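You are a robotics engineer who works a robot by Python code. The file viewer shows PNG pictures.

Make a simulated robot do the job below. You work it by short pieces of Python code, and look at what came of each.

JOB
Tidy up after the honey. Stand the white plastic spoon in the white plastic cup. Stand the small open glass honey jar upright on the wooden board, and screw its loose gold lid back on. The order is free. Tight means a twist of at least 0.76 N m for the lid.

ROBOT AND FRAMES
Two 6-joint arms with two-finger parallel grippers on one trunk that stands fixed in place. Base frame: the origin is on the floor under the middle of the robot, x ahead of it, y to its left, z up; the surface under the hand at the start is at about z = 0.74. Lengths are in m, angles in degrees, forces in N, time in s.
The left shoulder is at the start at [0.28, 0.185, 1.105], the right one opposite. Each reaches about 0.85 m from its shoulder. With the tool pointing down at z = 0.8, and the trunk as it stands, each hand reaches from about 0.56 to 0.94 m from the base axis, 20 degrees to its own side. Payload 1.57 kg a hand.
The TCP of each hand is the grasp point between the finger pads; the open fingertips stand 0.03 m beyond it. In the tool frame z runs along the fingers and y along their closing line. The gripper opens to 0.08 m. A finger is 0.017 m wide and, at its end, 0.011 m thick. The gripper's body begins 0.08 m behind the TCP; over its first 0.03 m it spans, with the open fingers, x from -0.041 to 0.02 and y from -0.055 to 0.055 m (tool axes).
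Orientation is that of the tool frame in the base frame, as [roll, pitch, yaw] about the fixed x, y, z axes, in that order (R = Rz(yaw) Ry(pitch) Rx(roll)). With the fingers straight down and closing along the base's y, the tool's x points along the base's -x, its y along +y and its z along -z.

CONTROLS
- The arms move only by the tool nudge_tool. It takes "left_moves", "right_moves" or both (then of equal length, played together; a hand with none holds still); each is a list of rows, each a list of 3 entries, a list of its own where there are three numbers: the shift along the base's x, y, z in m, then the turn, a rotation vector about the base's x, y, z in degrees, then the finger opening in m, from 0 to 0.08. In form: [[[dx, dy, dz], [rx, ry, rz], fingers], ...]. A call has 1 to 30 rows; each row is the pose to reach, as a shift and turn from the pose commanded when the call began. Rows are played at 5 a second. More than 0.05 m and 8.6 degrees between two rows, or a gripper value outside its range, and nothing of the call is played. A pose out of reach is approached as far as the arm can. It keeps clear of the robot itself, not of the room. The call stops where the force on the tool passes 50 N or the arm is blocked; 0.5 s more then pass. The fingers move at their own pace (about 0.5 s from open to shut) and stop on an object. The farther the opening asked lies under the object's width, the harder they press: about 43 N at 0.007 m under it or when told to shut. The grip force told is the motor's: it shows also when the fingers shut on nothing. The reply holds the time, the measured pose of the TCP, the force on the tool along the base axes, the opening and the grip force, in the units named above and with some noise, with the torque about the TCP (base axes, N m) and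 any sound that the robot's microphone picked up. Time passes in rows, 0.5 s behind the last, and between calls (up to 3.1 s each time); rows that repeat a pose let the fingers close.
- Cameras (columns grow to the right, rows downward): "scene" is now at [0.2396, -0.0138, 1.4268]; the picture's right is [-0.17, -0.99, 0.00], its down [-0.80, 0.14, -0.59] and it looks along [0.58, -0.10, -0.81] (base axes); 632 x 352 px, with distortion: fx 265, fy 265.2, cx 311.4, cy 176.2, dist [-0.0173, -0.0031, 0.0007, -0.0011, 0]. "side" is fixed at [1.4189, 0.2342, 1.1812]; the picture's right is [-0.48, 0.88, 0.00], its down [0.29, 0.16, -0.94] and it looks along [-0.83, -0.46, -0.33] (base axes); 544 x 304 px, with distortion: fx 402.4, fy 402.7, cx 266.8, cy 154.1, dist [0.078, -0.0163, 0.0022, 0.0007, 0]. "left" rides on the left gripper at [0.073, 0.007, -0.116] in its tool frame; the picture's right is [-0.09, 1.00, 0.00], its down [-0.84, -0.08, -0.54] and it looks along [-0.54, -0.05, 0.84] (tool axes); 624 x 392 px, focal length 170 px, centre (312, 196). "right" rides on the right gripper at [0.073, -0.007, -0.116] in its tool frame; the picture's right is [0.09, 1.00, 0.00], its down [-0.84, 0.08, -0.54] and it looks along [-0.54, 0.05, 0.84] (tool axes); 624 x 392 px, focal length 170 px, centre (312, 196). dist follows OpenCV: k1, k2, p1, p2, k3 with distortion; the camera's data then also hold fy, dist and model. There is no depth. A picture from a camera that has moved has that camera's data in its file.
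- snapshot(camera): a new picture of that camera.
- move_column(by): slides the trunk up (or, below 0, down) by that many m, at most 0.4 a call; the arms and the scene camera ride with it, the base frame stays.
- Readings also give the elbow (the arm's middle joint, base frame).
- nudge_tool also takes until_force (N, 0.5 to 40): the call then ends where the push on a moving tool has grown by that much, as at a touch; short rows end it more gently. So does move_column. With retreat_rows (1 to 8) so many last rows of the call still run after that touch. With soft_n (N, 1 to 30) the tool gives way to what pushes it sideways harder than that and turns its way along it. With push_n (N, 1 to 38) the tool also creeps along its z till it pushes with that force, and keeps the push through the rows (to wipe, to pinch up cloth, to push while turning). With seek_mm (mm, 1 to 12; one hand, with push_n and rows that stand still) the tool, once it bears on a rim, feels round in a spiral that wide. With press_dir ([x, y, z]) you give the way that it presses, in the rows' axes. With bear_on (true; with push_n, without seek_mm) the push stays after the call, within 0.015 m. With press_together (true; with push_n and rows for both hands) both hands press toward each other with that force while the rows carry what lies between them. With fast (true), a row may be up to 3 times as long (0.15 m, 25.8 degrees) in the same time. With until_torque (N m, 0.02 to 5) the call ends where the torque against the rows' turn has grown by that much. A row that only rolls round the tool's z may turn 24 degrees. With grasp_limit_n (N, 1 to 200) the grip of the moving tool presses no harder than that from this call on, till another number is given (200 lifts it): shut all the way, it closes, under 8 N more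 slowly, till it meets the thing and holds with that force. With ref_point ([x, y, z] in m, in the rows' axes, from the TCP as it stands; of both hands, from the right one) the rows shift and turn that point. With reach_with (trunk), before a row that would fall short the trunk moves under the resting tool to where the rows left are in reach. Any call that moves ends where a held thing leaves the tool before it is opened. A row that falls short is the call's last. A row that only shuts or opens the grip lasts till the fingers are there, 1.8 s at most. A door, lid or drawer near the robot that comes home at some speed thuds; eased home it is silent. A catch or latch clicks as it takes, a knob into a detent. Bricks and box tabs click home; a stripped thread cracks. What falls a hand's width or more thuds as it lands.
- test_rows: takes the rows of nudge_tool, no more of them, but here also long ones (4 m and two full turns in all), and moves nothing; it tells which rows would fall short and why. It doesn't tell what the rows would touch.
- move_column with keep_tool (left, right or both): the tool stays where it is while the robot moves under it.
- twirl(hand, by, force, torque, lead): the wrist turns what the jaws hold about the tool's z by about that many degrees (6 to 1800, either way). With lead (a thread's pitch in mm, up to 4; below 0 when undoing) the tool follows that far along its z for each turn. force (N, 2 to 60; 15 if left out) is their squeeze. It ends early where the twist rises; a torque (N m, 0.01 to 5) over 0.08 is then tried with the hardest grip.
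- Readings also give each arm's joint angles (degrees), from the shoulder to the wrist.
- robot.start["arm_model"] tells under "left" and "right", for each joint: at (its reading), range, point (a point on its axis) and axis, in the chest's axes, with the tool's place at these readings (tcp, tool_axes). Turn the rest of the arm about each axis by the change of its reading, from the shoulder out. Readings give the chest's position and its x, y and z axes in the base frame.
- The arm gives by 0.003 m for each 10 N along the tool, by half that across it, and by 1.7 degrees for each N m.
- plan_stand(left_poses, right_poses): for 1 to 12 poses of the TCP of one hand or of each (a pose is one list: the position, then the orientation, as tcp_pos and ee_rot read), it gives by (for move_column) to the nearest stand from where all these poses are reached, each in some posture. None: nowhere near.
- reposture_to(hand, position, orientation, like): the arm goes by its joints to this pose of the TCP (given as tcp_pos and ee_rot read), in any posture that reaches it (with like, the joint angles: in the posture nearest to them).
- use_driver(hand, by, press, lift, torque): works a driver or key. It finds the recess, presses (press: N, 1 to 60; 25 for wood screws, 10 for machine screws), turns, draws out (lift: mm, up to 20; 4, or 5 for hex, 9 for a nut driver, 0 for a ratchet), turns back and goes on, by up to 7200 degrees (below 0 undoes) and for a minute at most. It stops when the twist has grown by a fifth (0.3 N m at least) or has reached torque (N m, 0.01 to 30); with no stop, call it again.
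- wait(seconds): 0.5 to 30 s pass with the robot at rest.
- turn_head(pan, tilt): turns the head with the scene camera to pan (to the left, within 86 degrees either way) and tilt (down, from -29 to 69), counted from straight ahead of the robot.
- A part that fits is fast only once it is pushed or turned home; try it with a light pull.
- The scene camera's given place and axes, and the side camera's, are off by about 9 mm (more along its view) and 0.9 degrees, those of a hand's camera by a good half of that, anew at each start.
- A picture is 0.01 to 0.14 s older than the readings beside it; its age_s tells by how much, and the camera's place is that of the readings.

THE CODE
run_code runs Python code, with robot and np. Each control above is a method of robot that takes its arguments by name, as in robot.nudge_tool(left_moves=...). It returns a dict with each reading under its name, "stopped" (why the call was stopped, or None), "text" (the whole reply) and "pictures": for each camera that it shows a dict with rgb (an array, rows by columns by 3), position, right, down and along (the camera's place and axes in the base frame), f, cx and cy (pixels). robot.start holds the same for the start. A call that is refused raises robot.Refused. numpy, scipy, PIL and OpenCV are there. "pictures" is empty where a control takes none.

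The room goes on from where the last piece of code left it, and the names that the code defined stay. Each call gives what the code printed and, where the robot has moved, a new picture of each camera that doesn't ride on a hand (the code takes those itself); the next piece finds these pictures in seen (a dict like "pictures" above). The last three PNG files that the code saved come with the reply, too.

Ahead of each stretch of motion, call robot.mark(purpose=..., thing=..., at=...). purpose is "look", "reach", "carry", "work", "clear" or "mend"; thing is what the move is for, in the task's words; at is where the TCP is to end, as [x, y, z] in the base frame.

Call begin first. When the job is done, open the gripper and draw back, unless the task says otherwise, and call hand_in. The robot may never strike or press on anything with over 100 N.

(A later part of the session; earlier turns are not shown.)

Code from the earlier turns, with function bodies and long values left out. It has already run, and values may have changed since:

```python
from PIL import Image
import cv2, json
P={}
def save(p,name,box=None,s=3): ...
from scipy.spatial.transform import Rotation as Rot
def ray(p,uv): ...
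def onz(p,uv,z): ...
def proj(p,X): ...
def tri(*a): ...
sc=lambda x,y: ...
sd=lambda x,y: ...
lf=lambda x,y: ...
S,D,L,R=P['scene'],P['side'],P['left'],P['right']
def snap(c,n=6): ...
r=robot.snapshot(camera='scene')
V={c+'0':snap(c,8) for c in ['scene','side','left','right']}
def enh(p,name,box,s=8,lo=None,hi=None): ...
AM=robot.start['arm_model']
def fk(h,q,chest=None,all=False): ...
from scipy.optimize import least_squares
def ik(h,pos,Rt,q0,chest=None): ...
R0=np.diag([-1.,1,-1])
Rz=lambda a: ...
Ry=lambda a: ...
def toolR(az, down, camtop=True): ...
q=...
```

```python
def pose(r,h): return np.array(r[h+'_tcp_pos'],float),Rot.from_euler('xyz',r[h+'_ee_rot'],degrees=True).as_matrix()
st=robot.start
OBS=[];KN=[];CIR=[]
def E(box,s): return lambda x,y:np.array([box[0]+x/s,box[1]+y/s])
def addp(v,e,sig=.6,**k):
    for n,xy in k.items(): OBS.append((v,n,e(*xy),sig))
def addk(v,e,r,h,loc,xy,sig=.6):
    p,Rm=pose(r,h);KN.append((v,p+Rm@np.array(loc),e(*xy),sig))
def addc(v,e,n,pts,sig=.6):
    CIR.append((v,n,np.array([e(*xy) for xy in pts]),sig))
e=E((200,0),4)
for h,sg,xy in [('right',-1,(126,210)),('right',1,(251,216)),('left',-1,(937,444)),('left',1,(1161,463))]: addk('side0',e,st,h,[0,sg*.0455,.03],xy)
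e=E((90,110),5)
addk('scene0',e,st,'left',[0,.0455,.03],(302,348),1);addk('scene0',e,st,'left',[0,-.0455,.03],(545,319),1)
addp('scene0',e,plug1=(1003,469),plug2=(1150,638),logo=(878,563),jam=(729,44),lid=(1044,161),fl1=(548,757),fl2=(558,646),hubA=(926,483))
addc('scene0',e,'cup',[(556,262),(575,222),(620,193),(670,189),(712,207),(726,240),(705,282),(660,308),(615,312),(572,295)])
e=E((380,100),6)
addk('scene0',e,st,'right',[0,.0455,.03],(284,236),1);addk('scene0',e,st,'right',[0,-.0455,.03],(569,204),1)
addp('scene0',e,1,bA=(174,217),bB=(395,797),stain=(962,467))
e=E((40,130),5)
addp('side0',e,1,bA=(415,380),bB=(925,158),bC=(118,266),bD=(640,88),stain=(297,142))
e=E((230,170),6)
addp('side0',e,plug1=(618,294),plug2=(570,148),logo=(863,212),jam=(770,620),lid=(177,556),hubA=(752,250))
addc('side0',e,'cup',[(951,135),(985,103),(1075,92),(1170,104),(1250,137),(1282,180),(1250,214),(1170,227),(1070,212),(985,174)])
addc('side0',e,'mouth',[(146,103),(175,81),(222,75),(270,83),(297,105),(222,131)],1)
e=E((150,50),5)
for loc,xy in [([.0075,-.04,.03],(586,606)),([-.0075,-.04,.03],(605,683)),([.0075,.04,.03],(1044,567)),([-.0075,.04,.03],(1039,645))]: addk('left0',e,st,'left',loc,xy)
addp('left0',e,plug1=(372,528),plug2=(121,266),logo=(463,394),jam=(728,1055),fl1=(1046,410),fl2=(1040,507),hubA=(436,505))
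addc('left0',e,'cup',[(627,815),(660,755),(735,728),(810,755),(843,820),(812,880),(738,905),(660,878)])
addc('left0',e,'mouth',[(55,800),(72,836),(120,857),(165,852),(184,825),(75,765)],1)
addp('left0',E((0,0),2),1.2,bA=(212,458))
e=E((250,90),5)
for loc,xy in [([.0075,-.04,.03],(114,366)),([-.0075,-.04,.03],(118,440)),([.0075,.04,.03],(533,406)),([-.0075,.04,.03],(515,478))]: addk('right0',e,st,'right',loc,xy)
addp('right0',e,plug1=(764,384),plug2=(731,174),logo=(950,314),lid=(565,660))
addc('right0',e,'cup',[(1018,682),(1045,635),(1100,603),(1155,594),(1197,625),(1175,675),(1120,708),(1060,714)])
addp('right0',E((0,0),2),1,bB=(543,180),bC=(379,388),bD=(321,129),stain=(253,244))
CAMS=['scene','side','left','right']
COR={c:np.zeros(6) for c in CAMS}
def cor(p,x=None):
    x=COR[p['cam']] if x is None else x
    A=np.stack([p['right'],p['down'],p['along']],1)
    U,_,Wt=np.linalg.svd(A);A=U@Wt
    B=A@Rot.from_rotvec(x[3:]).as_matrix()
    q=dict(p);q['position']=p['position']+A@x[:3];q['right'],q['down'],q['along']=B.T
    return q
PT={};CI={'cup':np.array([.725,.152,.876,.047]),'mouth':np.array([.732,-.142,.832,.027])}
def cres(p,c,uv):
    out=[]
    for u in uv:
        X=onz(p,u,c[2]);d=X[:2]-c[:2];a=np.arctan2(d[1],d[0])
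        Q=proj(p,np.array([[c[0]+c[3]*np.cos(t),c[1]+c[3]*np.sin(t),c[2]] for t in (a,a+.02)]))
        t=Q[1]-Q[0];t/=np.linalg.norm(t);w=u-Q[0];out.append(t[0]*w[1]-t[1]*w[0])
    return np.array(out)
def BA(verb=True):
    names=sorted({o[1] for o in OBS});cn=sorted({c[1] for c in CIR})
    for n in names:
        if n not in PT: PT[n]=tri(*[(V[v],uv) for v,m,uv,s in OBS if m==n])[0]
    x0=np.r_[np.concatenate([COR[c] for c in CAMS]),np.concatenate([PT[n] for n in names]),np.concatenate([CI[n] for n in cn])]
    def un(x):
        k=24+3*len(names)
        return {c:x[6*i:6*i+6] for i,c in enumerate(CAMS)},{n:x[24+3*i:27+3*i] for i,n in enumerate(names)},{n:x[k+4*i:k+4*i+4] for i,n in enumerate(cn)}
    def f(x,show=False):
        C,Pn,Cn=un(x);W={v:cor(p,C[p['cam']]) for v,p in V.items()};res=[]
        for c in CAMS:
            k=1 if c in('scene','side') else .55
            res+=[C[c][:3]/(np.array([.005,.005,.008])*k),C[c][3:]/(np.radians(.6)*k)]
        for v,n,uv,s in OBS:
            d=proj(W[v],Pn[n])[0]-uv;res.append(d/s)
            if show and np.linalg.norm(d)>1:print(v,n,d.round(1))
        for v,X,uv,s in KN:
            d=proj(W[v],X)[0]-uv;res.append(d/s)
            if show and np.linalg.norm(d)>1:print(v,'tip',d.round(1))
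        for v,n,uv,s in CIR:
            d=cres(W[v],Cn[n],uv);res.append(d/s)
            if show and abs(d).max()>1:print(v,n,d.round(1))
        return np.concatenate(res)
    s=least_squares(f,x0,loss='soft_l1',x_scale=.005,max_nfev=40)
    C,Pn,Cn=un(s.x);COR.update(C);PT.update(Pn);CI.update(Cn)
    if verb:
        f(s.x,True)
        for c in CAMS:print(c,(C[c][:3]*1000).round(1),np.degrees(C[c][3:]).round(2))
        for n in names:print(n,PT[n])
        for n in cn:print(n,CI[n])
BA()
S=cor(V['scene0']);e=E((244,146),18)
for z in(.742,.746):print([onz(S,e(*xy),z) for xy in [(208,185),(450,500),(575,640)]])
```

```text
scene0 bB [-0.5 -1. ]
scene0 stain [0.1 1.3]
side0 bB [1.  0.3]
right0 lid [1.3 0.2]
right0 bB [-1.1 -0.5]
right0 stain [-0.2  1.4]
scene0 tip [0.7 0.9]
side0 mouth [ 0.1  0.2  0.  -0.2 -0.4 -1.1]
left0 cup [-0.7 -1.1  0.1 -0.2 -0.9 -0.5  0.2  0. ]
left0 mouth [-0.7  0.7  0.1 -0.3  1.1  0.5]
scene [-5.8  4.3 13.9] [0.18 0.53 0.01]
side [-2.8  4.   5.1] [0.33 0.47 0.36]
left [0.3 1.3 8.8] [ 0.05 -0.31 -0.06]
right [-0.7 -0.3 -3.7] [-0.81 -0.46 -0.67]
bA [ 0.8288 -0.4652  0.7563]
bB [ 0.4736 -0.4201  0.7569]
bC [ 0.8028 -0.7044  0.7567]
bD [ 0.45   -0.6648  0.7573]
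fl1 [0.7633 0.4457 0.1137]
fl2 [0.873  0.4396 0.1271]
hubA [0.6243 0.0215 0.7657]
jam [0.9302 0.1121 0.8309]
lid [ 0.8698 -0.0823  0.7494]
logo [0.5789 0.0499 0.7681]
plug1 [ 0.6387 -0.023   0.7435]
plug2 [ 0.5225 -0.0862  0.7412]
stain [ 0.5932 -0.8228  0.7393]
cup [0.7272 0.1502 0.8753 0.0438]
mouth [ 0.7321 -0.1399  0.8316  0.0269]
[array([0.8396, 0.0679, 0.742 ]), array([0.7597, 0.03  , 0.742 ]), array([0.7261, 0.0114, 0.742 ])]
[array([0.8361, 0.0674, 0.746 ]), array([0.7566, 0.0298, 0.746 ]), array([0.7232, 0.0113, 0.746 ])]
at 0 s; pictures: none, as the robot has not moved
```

```python
from scipy.interpolate import PchipInterpolator, CubicSpline
from scipy.spatial.transform import Slerp
last=robot.start
CW={'left':.08,'right':.08}
def path(h,wps,n=None,step=.04,ang=8.0,start=None,ease=.25):
    """wps: list of (t, pos, R or None, width or None); t in 0..1"""
    p0,Rs=pose(last,h) if start is None else start
    ts=[0]+[w[0] for w in wps if w[1] is not None]
    fp=PchipInterpolator(ts,np.array([p0]+[w[1] for w in wps if w[1] is not None],float))
    tr=[0]+[w[0] for w in wps if w[2] is not None];Rl=[Rs]+[w[2] for w in wps if w[2] is not None]
    if tr[-1]<1: tr.append(1);Rl.append(Rl[-1])
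    fr=Slerp(tr,Rot.from_matrix(np.array(Rl)))
    tw=[0]+[w[0] for w in wps if w[3] is not None];wl=[CW[h]]+[w[3] for w in wps if w[3] is not None]
    def prof(n):
        u=(np.arange(n)+.5)/n;v=np.minimum(1,np.minimum(u,1-u)/ease+.2);return np.minimum(1,np.cumsum(v)/v.sum())
    for k in ([n] if n else range(1,31)):
        s=np.r_[0,prof(k)];ps=fp(s);rs=fr(s)
        if np.linalg.norm(np.diff(ps,axis=0),axis=1).max()<=step and np.degrees((rs[1:]*rs[:-1].inv()).magnitude()).max()<=ang:break
    rows=[[(ps[i]-p0).tolist(),np.degrees((rs[i]*rs[0].inv()).as_rotvec()).tolist(),float(np.interp(s[i],tw,wl))] for i in range(1,len(s))]
    return rows
def joints(h,rows,start=None,q=None,every=3):
    p0,Rs=pose(last,h) if start is None else start
    q=last[h+'_joint angles'] if q is None else q
    for i,r in enumerate(rows):
        p=p0+r[0];Rm=Rot.from_rotvec(np.radians(r[1])).as_matrix()@Rs
        q,e=ik(h,p,Rm,q,last['chest position'])
        if i%every==0 or i==len(rows)-1 or e>1:print(i,p.round(3),q.round(0),round(e,1))
    return (p,Rm),q
def rep(r):
    print('t',r['time'],'stopped',r['stopped'])
    for h in('left','right'):print(h,r[h+'_tcp_pos'],r[h+'_ee_rot'],'F',r[h+'_wrist_force'],'T',r[h+'_ft_torque'],'w',r[h+'_width'],r[h+'_gripper_force'],'q',r[h+'_joint angles'])
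    print('chest',r['chest position'])
    for l in r['text'].split('\n'):
        if not l.startswith(('left_','right_','time','trunk','chest','head')):print('  >',l)
def go(left=None,right=None,**k):
    global last
    a={}
    if left is not None:a['left_moves']=left
    if right is not None:a['right_moves']=right
    last=robot.nudge_tool(**a,**k)
    if left is not None:CW['left']=left[-1][2]
    if right is not None:CW['right']=right[-1][2]
    rep(last);return last
Rg=toolR(26,90)
rows1=path('left',[(.4,[.73,.115,1.0],None,None),(.75,[.812,.066,.93],None,.04),(.9,None,Rg,None),(1,[.823,.060,.83],None,None)],ang=8.4)
print(len(rows1));s,q=joints('left',rows1)
print(robot.test_rows(left_moves=rows1)['text'])
s=(np.array([.823,.06,.769]),Rg)
r2=path('left',[(.25,[.815,.06,.88],toolR(26,85),None),(.7,[.75,.10,1.01],toolR(26,40),None),(1,[.725,.15,1.02],toolR(26,20),None)],start=s)
s,q=joints('left',r2,s,q)
r3=path('left',[(1,[.725,.15,.875],None,None)],start=s);s,q=joints('left',r3,s,q)
r4=path('left',[(.25,[.69,.12,.93],None,None),(.7,[.66,-.11,.88],toolR(-15,12),None),(1,[.732,-.14,.78],None,None)],start=s);s,q=joints('left',r4,s,q)
```

```text
25
0 [0.593 0.191 1.027] [  1.   7.   0. 126.   0.  46.  -4.] 0.0
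3 [0.628 0.172 1.025] [ -2.  13.   0. 119.   0.  48. -15.] 0.0
6 [0.679 0.144 1.015] [ -6.  22.   0. 108.   0.  51. -35.] 0.0
9 [0.725 0.118 1.002] [ -9.  30.   0.  97.   0.  53. -57.] 0.0
12 [0.766 0.094 0.982] [-11.  39.   0.  85.   0.  56. -79.] 0.0
15 [0.801 0.072 0.952] [ -12.   48.    0.   74.    0.   58. -102.] 0.0
18 [0.816 0.064 0.912] [ -13.   54.    0.   69.    0.   56. -126.] 0.0
21 [0.822 0.06  0.86 ] [ -13.   61.    0.   67.   -0.   52. -141.] 0.0
24 [0.823 0.06  0.83 ] [ -13.   64.    0.   66.   -0.   50. -141.] 0.0
every row is in reach
0 [0.823 0.06  0.782] [ -13.   70.    0.   64.   -0.   46. -141.] 0.0
3 [0.816 0.06  0.87 ] [ -14.   57.    0.   74.   -4.   46. -137.] 0.0
6 [0.788 0.072 0.957] [ -20.   36.    0.  101.  -39.   30. -101.] 0.0
9 [0.75 0.1  1.01] [-27.  26.   0. 123. -96.  38. -42.] 0.0
12 [0.73  0.136 1.019] [ -28.   27.    0.  136. -118.   56.  -17.] 0.0
14 [0.725 0.15  1.02 ] [ -27.   29.    0.  139. -123.   63.  -10.] 0.0
0 [0.725 0.15  0.999] [ -27.   33.    0.  139. -125.   65.   -7.] 0.0
3 [0.725 0.15  0.896] [ -27.   55.    0.  133. -129.   75.    6.] 0.0
4 [0.725 0.15  0.875] [ -27.   59.    0.  131. -130.   76.    8.] 0.0
0 [0.722 0.15  0.881] [ -27.   58.    0.  132. -131.   77.    8.] 0.0
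3 [0.704 0.14  0.915] [ -27.   52.    0.  141. -137.   81.   10.] 0.0
6 [0.685 0.105 0.929] [ -30.   52.    0.  147. -144.   88.   12.] 0.0
9 [0.67  0.006 0.915] [ -45.   56.    0.  141. -138.   87.   12.] 0.0
12 [ 0.661 -0.094  0.89 ] [ -55.   61.    0.  129. -138.   85.    7.] 0.0
15 [ 0.673 -0.126  0.852] [ -55.   69.    0.  120. -141.   84.    5.] 0.0
18 [ 0.716 -0.139  0.799] [ -50.   78.    0.  105. -145.   81.    2.] 0.0
20 [ 0.732 -0.14   0.78 ] [ -48.   81.    0.  100. -147.   79.    1.] 0.0
at 0 s; pictures: scene, side
```

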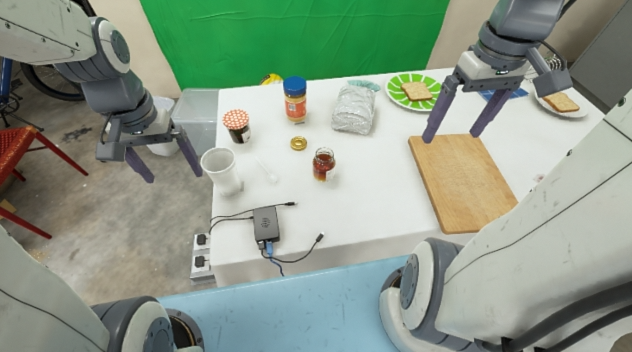

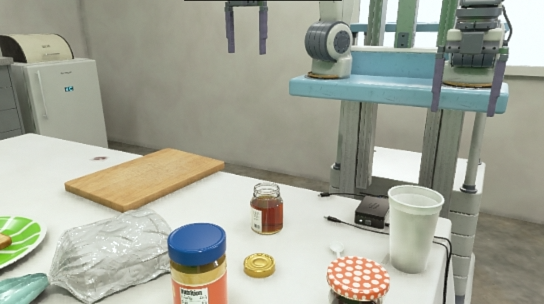

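```python
robot.mark(purpose='reach',thing='white plastic spoon',at=[.823,.060,.769])
go(left=rows1)
st1=last
for c in ['left','side','scene']:V[c+'1']=snap(c)
save(V['left1'],'a.png',None,2)
enh(V['left1'],'b.png',(240,110,400,290),6,lo=150)
save(V['side1'],'c.png',(270,120,460,304),5)
```

```text
t 5.5 stopped None
left [0.8234, 0.0607, 0.8304] [179.9, 0.1, 26.1] F [0.7, 0.3, -0.6] T [-0.02, 0.03, 0.03] w 0.0389 0.0 q [-12.9, 64.4, 0.0, 65.5, 0.1, 50.2, -141.0]
right [0.5241, -0.3095, 1.1152] [180.0, 0.0, 179.9] F [0.4, 0.3, -0.2] T [0.01, -0.01, -0.03] w 0.0801 0.1 q [26.9, -6.7, 0.0, 122.6, 0.0, 64.1, -26.9]
chest [0.2798, 0.0005, 1.1052]
  > left joints allow a turn about the tool's z of: [30.0, -310.0]
at 6 s; pictures: scene, side, a.png, b.png, c.png
```

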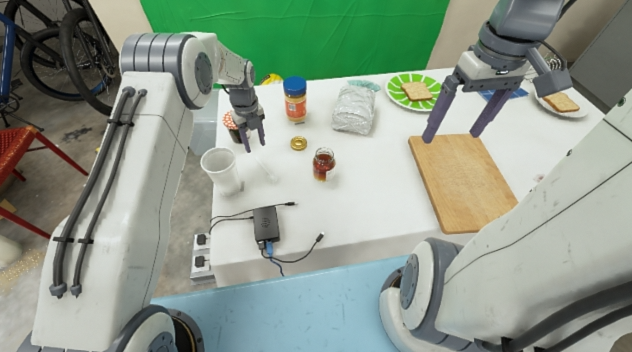

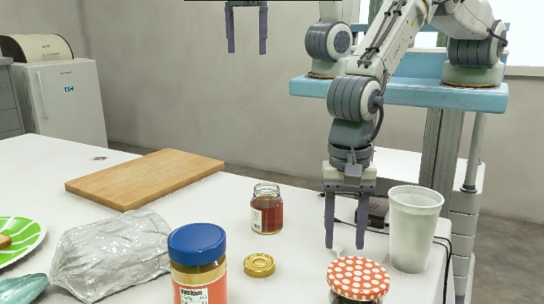

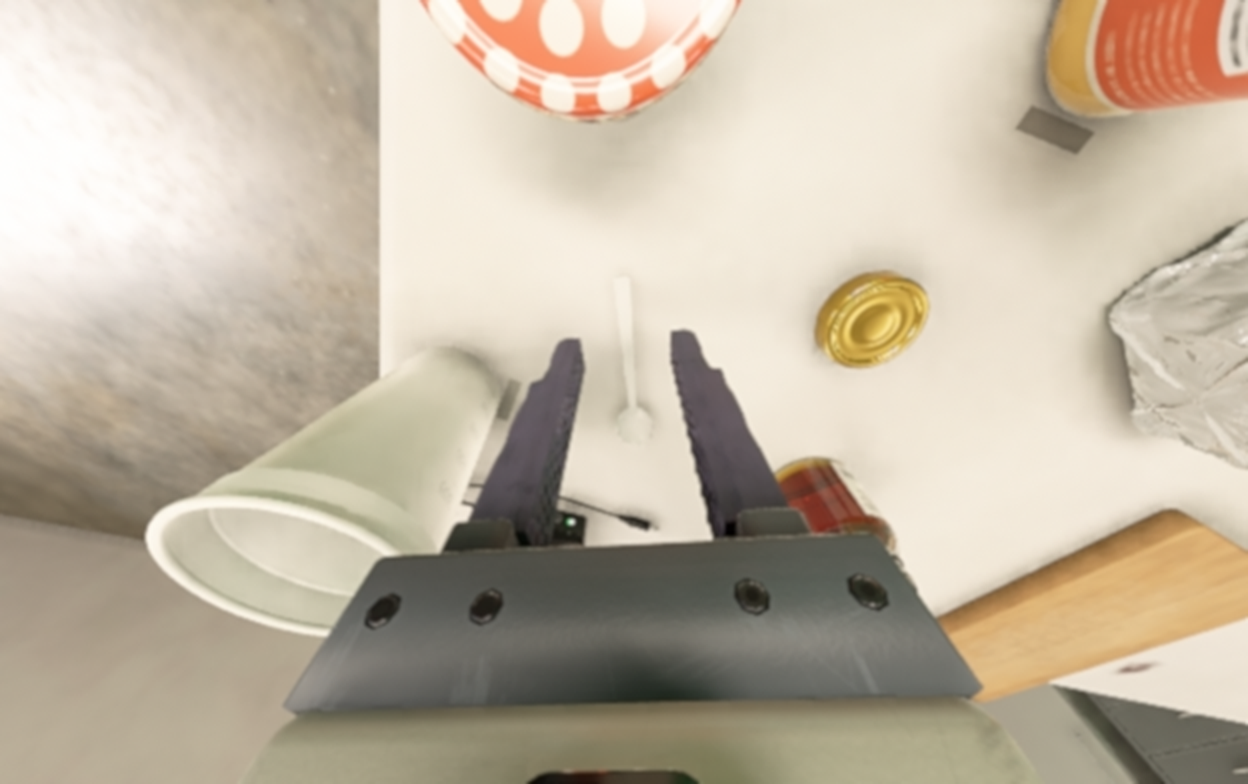

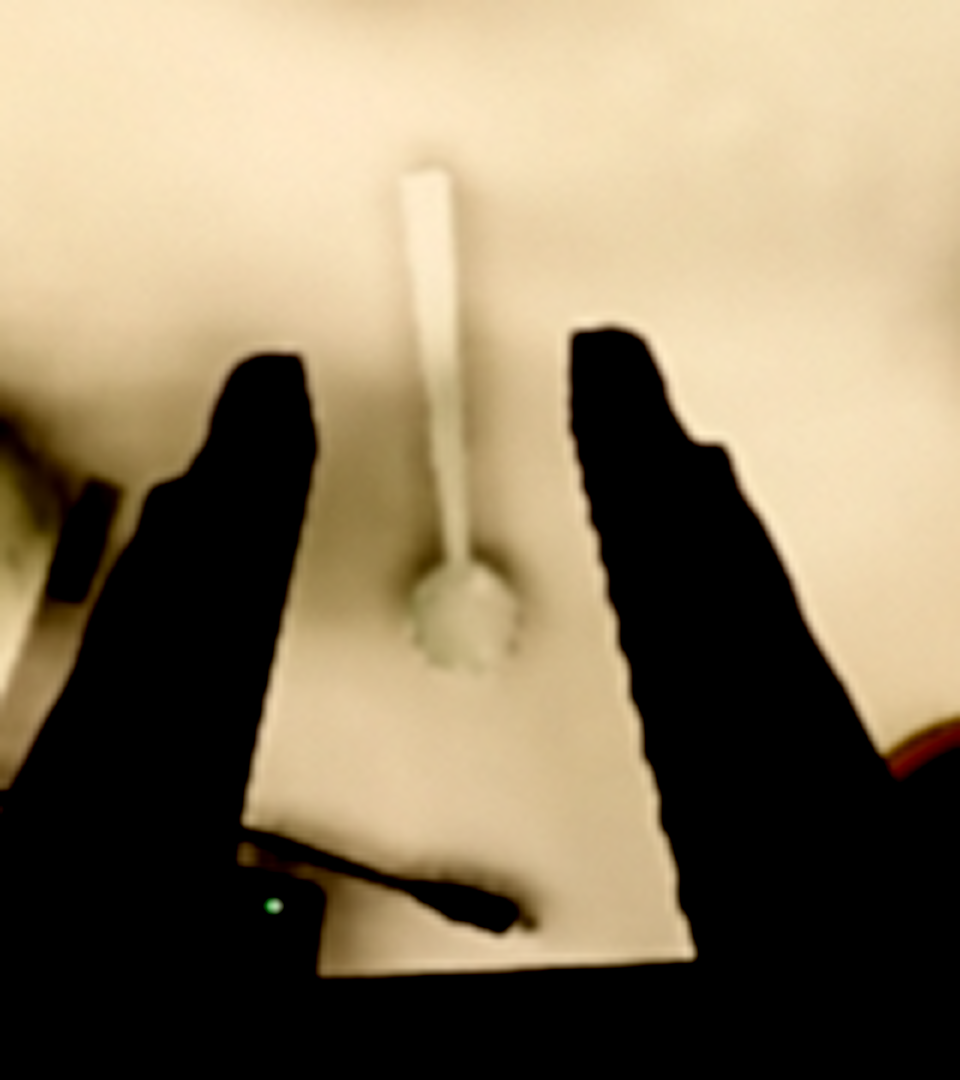

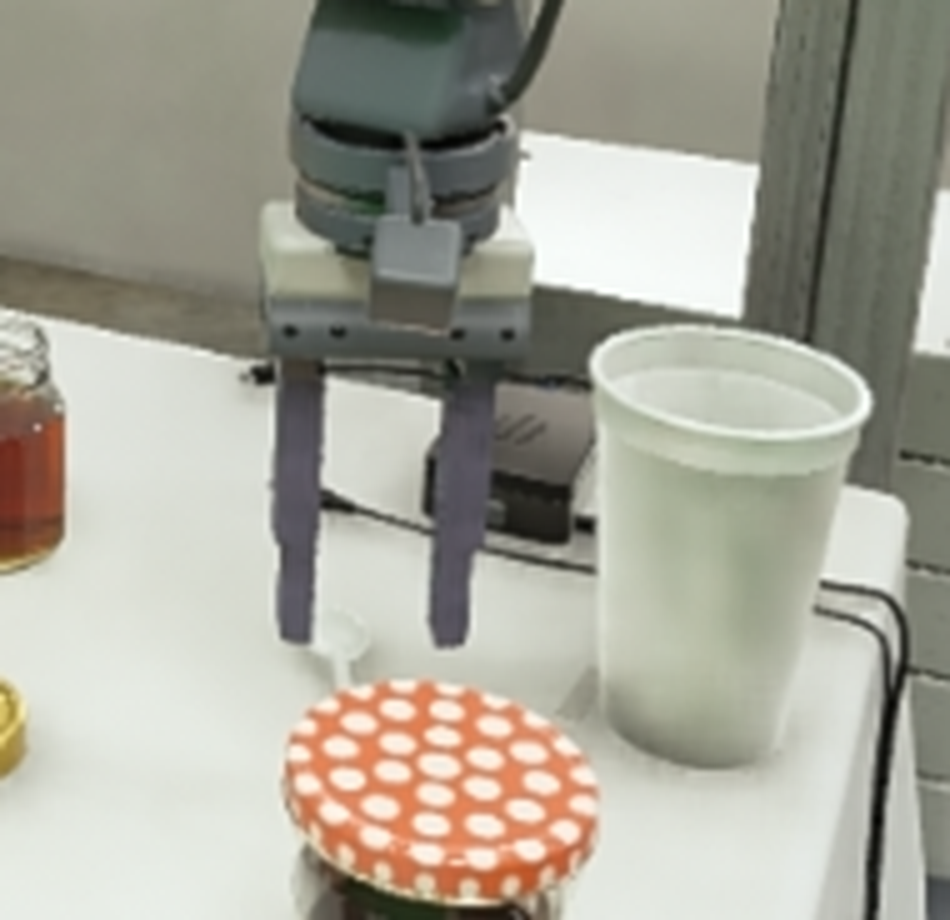

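```python
e=E((240,110),6)
addp('left1',e,hend=(425,171),neck=(458,562),plug1=(470,905))
addp('scene0',E((244,146),18),hend=(207,184),neck=(462,512))
e=E((0,0),2)
addp('left1',e,lid=(877,322),tape=(1055,130),stain=(1137,667))
addp('left1',e,1.2,bA=(1178,513))
addp('scene0',E((90,110),5),tape=(1048,66));addp('right0',E((250,90),5),tape=(515,745))
addc('left1',e,'cup',[(152,540),(175,509),(240,499),(320,514),(385,548),(180,579),(250,614),(315,630)],1)
e=E((270,120),5)
addk('side1',e,st1,'left',[0,.025,.03],(295,639));addk('side1',e,st1,'left',[0,-.025,.03],(449,642))
addp('side0',E((230,170),6),neck=(648,492))
BA()
L=cor(V['left1']);e=E((240,110),6)
print([onz(L,e(*xy),.741) for xy in [(401,175),(449,170),(462,672),(410,615),(518,610)]])
```

```text
scene0 bA [0.5 1.9]
scene0 bB [-0.4 -1. ]
side0 bA [0.8 2.7]
side0 bB [1.  0.3]
side0 stain [ 1.  -1.1]
left0 bA [ 0.7 -1.9]
right0 lid [1.5 0.5]
right0 bB [-0.9 -0.5]
right0 stain [-0.2  2.2]
left1 bA [2.7 0.9]
scene0 tip [1.  1.2]
left0 tip [ 1.8 -0.2]
left0 tip [ 1.5 -1.2]
left0 tip [-1.   0.4]
side1 tip [ 0.8 -1.7]
side1 tip [-0.2 -1.5]
scene [-3.1  3.5 13.4] [0.14 0.28 0.04]
side [-0.5  6.4  7.5] [0.51 0.41 0.31]
left [-1.   2.1  5.6] [ 0.12  0.08 -0.2 ]
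right [-0.9 -0.4 -3.7] [-0.85 -0.38 -0.6 ]
bA [ 0.8263 -0.4644  0.7497]
bB [ 0.4736 -0.4187  0.7584]
bC [ 0.8017 -0.7026  0.7574]
bD [ 0.4502 -0.6625  0.759 ]
fl1 [0.7596 0.448  0.1219]
fl2 [0.871  0.4439 0.1301]
hend [0.8395 0.0689 0.7435]
hubA [0.6242 0.022  0.7668]
jam [0.9307 0.1133 0.832 ]
lid [ 0.8707 -0.0809  0.7509]
logo [0.5786 0.0502 0.7692]
neck [0.7565 0.029  0.7428]
plug1 [ 0.6387 -0.0222  0.7445]
plug2 [ 0.5226 -0.0858  0.7426]
stain [ 0.5933 -0.8159  0.7454]
tape [ 0.9756 -0.0988  0.7402]
cup [0.7279 0.1509 0.8757 0.0438]
mouth [ 0.7326 -0.1383  0.8328  0.0268]
[array([0.8365, 0.0727, 0.741 ]), array([0.8407, 0.0644, 0.741 ]), array([0.7228, 0.0144, 0.741 ]), array([0.7357, 0.0336, 0.741 ]), array([0.7468, 0.009 , 0.741 ])]
at 6 s; pictures: none, as the robot has not moved
```

```python
OBS[:]=[o for o in OBS if not(o[0]=='left1' and o[1] in('bA',))]
go(left=path('left',[(1,[.8235,.061,.777],Rg,.028)],step=.02))
go(left=[[[0,0,-.0015*i],[0,0,0],.028] for i in range(1,9)],until_force=3)
p=snap('left');enh(p,'a.png',(230,100,400,280),5,lo=60)
```

```text
t 6.7 stopped None
left [0.8242, 0.0593, 0.777] [179.9, 0.2, 26.2] F [0.4, -0.3, 0.1] T [0.02, 0.01, -0.02] w 0.0281 0.0 q [-12.9, 71.3, 0.0, 62.3, 0.1, 46.6, -141.0]
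right [0.5241, -0.3095, 1.1152] [180.0, 0.0, 179.9] F [-0.3, -0.3, 0.8] T [0.01, 0.0, -0.01] w 0.0801 0.2 q [26.9, -6.8, 0.0, 122.6, 0.0, 64.1, -26.9]
chest [0.2798, 0.0005, 1.1052]
  > left joints allow a turn about the tool's z of: [30.0, -310.0]
t 8.7 stopped stopped in row 7 (left hand): the force on the tool changed by as much as was asked; the commanded pose now lies on the row's line, as far along as the tool got
left [0.8222, 0.0601, 0.7703] [179.9, 0.2, 26.2] F [-0.3, 0.2, 1.4] T [-0.01, -0.04, 0.02] w 0.0281 0.0 q [-12.9, 72.0, 0.0, 62.3, 0.1, 45.9, -141.1]
right [0.524, -0.3095, 1.115] [180.0, 0.0, 179.9] F [-0.3, 0.1, -0.4] T [0.03, -0.01, 0.01] w 0.0801 0.0 q [26.9, -6.7, 0.0, 122.6, 0.0, 64.1, -26.9]
chest [0.2798, 0.0005, 1.1052]
  > left joints allow a turn about the tool's z of: [30.0, -310.0]
  > stopped in row 7 (left hand): the force on the tool changed by as much as was asked; the commanded pose now lies on the row's line, as far along as the tool got
at 9 s; pictures: scene, side, a.png
```

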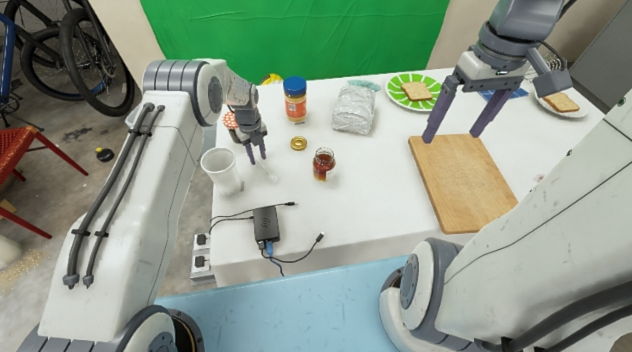

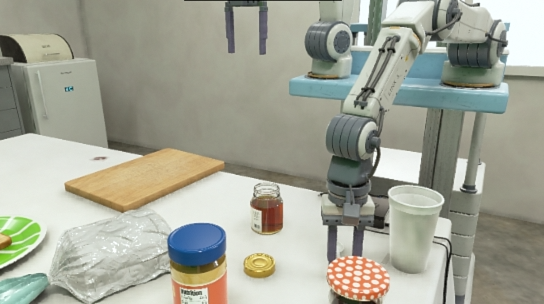

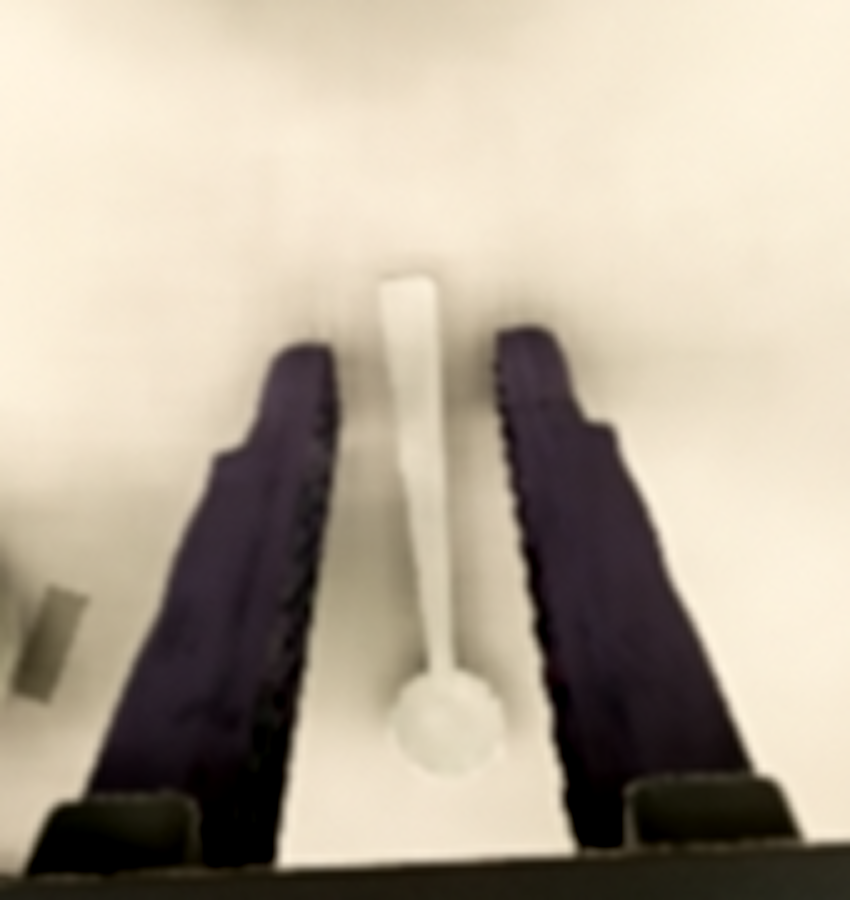

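```python
go(left=[[[0,0,.0003],[0,0,0],0.0]]*4,grasp_limit_n=15)
p=snap('left');enh(p,'a.png',(230,100,400,280),5,lo=60)
```

```text
t 11.1 stopped None
left [0.8224, 0.0599, 0.7703] [179.9, 0.2, 26.1] F [0.3, -0.5, 0.1] T [-0.01, -0.02, 0.0] w 0.0085 28.0 q [-12.9, 72.0, 0.0, 62.2, 0.1, 45.9, -141.1]
right [0.524, -0.3095, 1.1152] [180.0, 0.0, 179.9] F [0.5, 0.7, 0.4] T [0.02, -0.01, -0.01] w 0.0801 0.0 q [26.9, -6.7, 0.0, 122.6, 0.0, 64.1, -26.9]
chest [0.2798, 0.0005, 1.1052]
  > left joints allow a turn about the tool's z of: [30.0, -310.0]
at 11 s; pictures: scene, side, a.png
```

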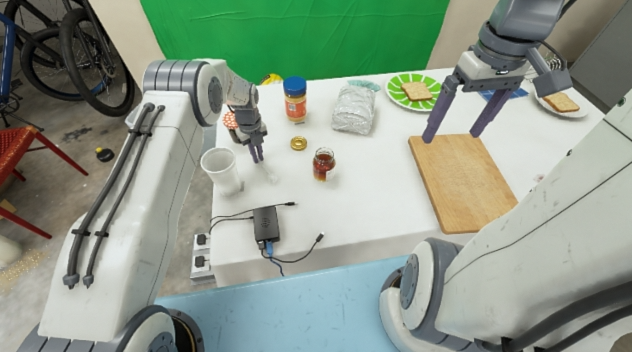

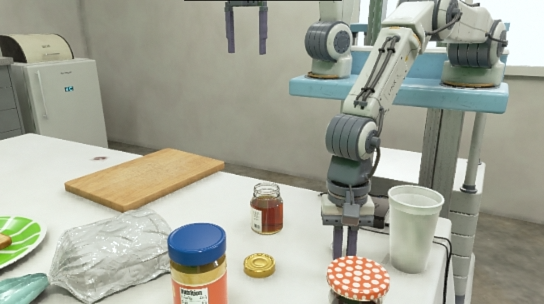

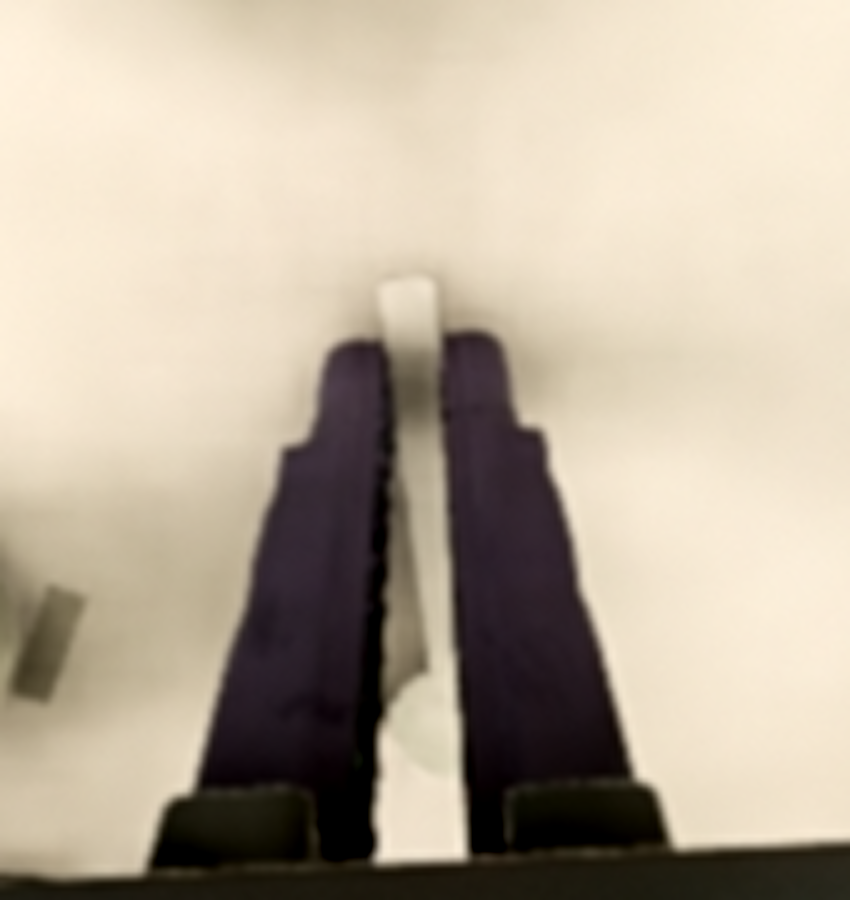

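```python
cup=CI['cup'][:2].copy();hv=np.array([np.cos(np.radians(26)),np.sin(np.radians(26))])
Rc=toolR(26,20);tc=cup+.000*hv
rows=path('left',[(.22,[.818,.058,.87],toolR(26,86),None),(.68,[.768,.085,1.0],toolR(26,42),None),(1,[tc[0],tc[1],1.012],Rc,None)],step=.03,ang=6)
p0,Rs=pose(last,'left');ok=True
for r in rows:
    Rm=Rot.from_rotvec(np.radians(r[1])).as_matrix()@Rs;t=p0+r[0]+Rm@[-.111,0,.024];d=np.linalg.norm(t[:2]-cup)
    if d<.075 and t[2]<.892: ok=False
    print(t.round(3),round(d,3))
tr=robot.test_rows(left_moves=rows)['text'];print(tr,ok)
if ok and tr.startswith('every'):
    robot.mark(purpose='carry',thing='white plastic spoon',at=[tc[0],tc[1],.882])
    go(left=rows);st2=last
    for c in ['left','side','scene']:V[c+'2']=snap(c)
    save(V['left2'],'a.png',None,2)
    save(V['side2'],'b.png',(330,50,500,290),4)
    save(V['scene2'],'c.png',(140,60,320,240),5)
```

```text
[0.723 0.011 0.756] 0.14
[0.723 0.01  0.771] 0.141
[0.722 0.01  0.791] 0.141
[0.721 0.01  0.815] 0.141
[0.72  0.01  0.838] 0.141
[0.72  0.012 0.85 ] 0.139
[0.72  0.017 0.862] 0.135
[0.719 0.022 0.874] 0.129
[0.717 0.029 0.885] 0.122
[0.716 0.037 0.894] 0.114
[0.716 0.046 0.9  ] 0.105
[0.717 0.056 0.902] 0.095
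[0.717 0.067 0.901] 0.085
[0.716 0.08  0.901] 0.072
[0.716 0.096 0.901] 0.056
[0.715 0.113 0.901] 0.04
[0.715 0.128 0.9  ] 0.027
[0.714 0.138 0.9  ] 0.019
[0.714 0.144 0.899] 0.015
every row is in reach True
t 15.4 stopped None
left [0.7275, 0.1517, 1.0134] [-179.4, -70.4, 25.6] F [-0.7, 0.5, 0.8] T [0.02, -0.01, 0.0] w 0.0085 27.4 q [-26.3, 30.9, 0.0, 138.8, -124.1, 64.3, -9.2]
right [0.5241, -0.3095, 1.1152] [180.0, 0.0, 179.9] F [-0.1, 0.5, 0.1] T [0.01, 0.0, -0.03] w 0.0801 0.1 q [26.9, -6.7, 0.0, 122.6, 0.0, 64.1, -26.9]
chest [0.2798, 0.0004, 1.1052]
  > left joints allow a turn about the tool's z of: [160.0, -180.0]
at 15 s; pictures: scene, side, a.png, b.png, c.png
```

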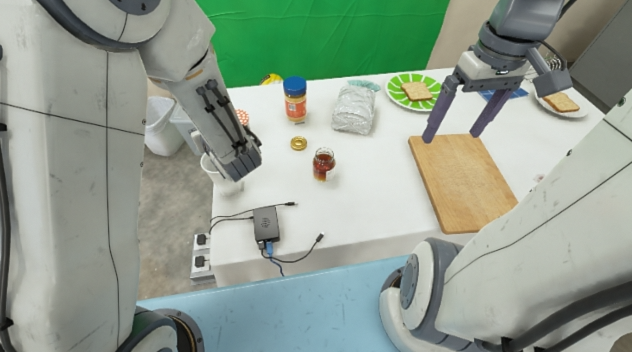

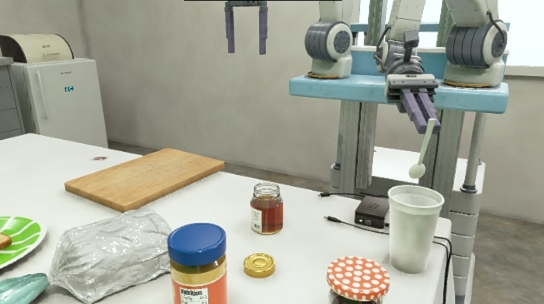

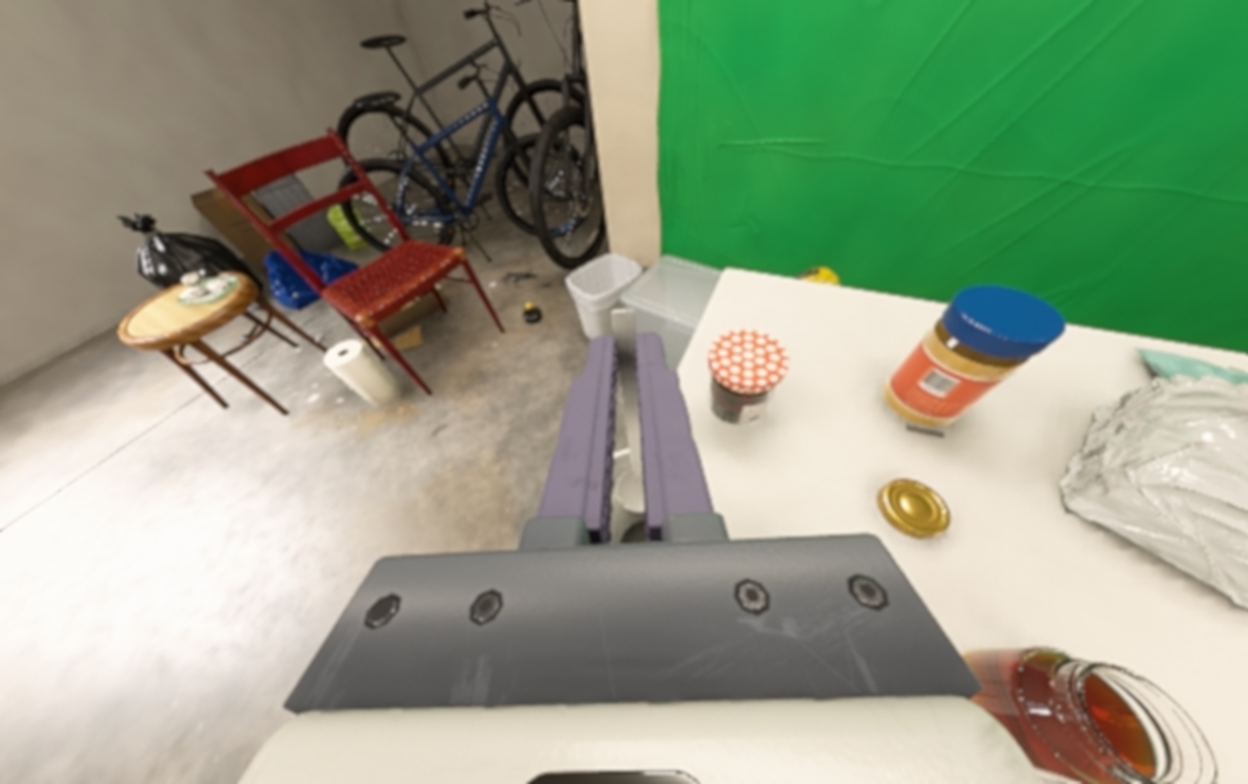

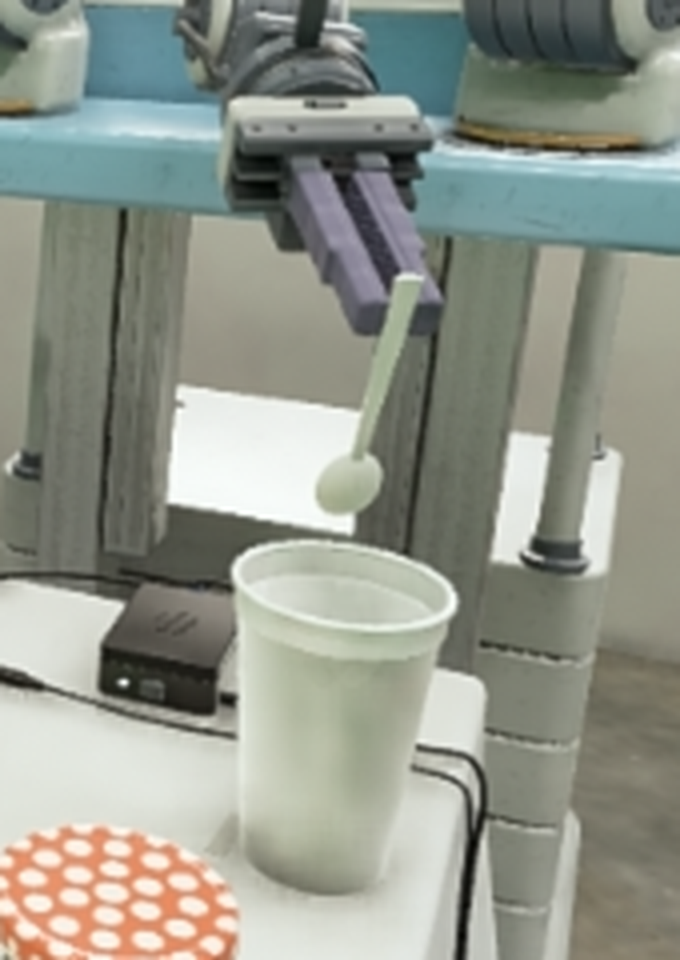

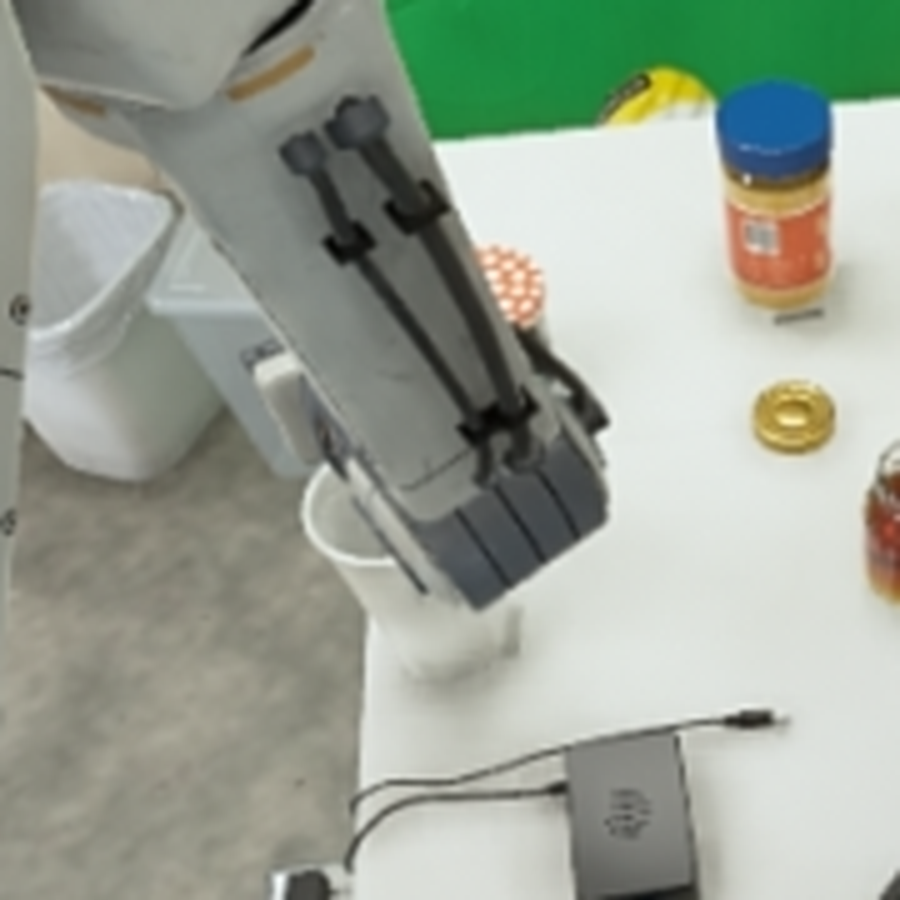

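```python
t,err=tri((cor(V['side2']),E((330,50),4)(337,514)),(cor(V['left2']),(316,256.5)));print(t,err,np.linalg.norm(t[:2]-cup))
if np.linalg.norm(t[:2]-cup)<.022:
    go(left=path('left',[(1,[tc[0],tc[1],.885],Rc,None)],step=.018))
    save(snap('left'),'a.png',(200,100,430,290),4)
    save(snap('side'),'b.png',(330,100,500,290),5)
```

```text
[0.7124 0.1474 0.9018] [0.0037, 0.0037] 0.015920868301380994
t 17.7 stopped None
left [0.7295, 0.1506, 0.8843] [179.5, -70.1, 26.4] F [0.5, -0.9, -0.4] T [-0.02, -0.03, 0.03] w 0.0085 27.5 q [-26.2, 57.0, 0.0, 131.1, -129.7, 75.2, 6.8]
right [0.5241, -0.3095, 1.1152] [180.0, 0.0, 179.9] F [0.0, 0.6, -0.2] T [0.0, 0.03, 0.01] w 0.0801 0.1 q [26.9, -6.8, 0.0, 122.6, 0.0, 64.1, -26.9]
chest [0.2798, 0.0005, 1.1052]
  > left joints allow a turn about the tool's z of: [180.0, -160.0]
at 18 s; pictures: scene, side, a.png, b.png
```

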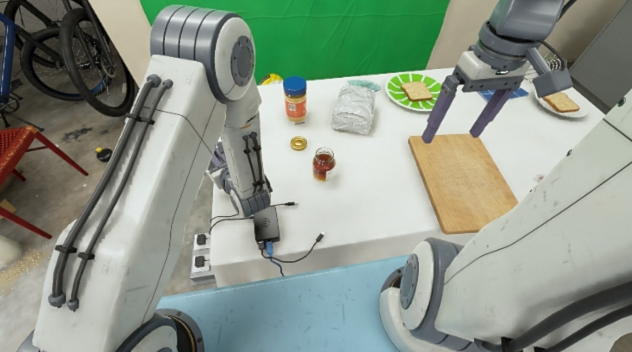

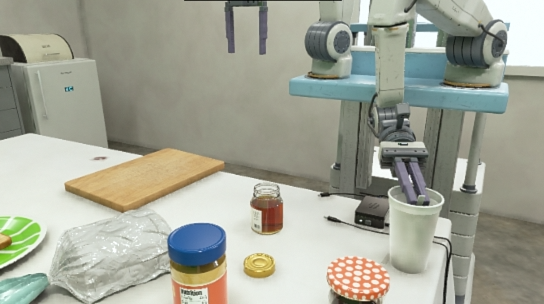

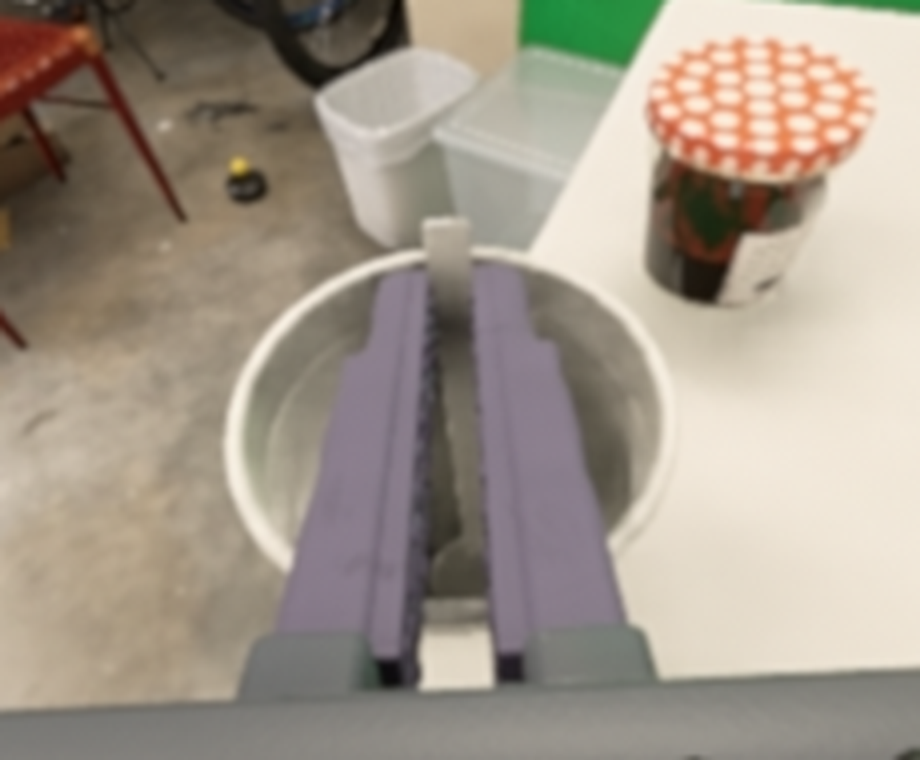

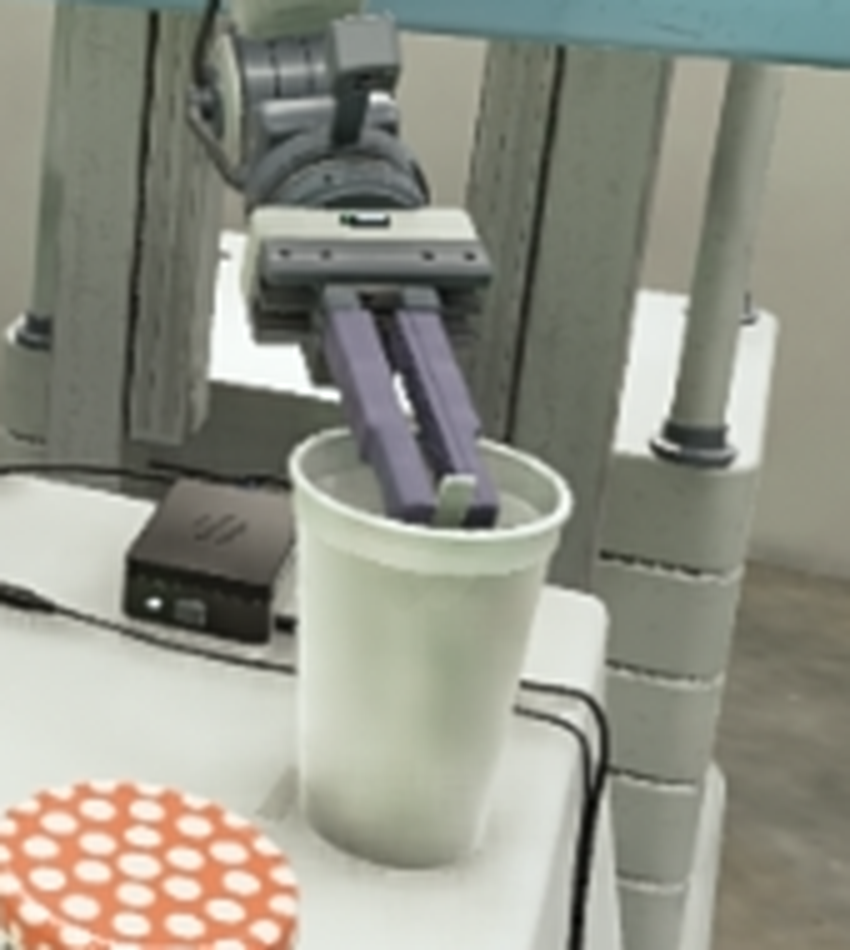

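```python
robot.mark(purpose='clear',thing='white plastic spoon',at=[.728,.143,.935])
z=[0,0,0]
go(left=[[z,z,.017]]*3+[[[0,0,.006],z,.017],[[0,0,.018],z,.017],[[0,-.001,.032],z,.022],[[-.001,-.004,.044],z,.045],[[-.001,-.007,.051],z,.08]],grasp_limit_n=200)
V['left3']=snap('left');st3=last
save(V['left3'],'a.png',None,2)
enh(V['left3'],'b.png',(250,170,370,280),8,lo=60)
```

```text
t 20.0 stopped None
left [0.7273, 0.1439, 0.9338] [179.8, -69.9, 26.4] F [0.8, -0.4, 0.4] T [0.0, 0.01, 0.01] w 0.0801 0.0 q [-27.6, 46.8, 0.0, 135.0, -126.9, 71.0, 1.6]
right [0.5241, -0.3095, 1.1151] [180.0, 0.0, 179.9] F [-0.3, 0.1, -0.2] T [-0.02, 0.01, 0.01] w 0.0801 0.0 q [26.9, -6.7, 0.0, 122.6, 0.0, 64.1, -26.9]
chest [0.2798, 0.0005, 1.1052]
  > left joints allow a turn about the tool's z of: [170.0, -170.0]
at 20 s; pictures: scene, side, a.png, b.png
```

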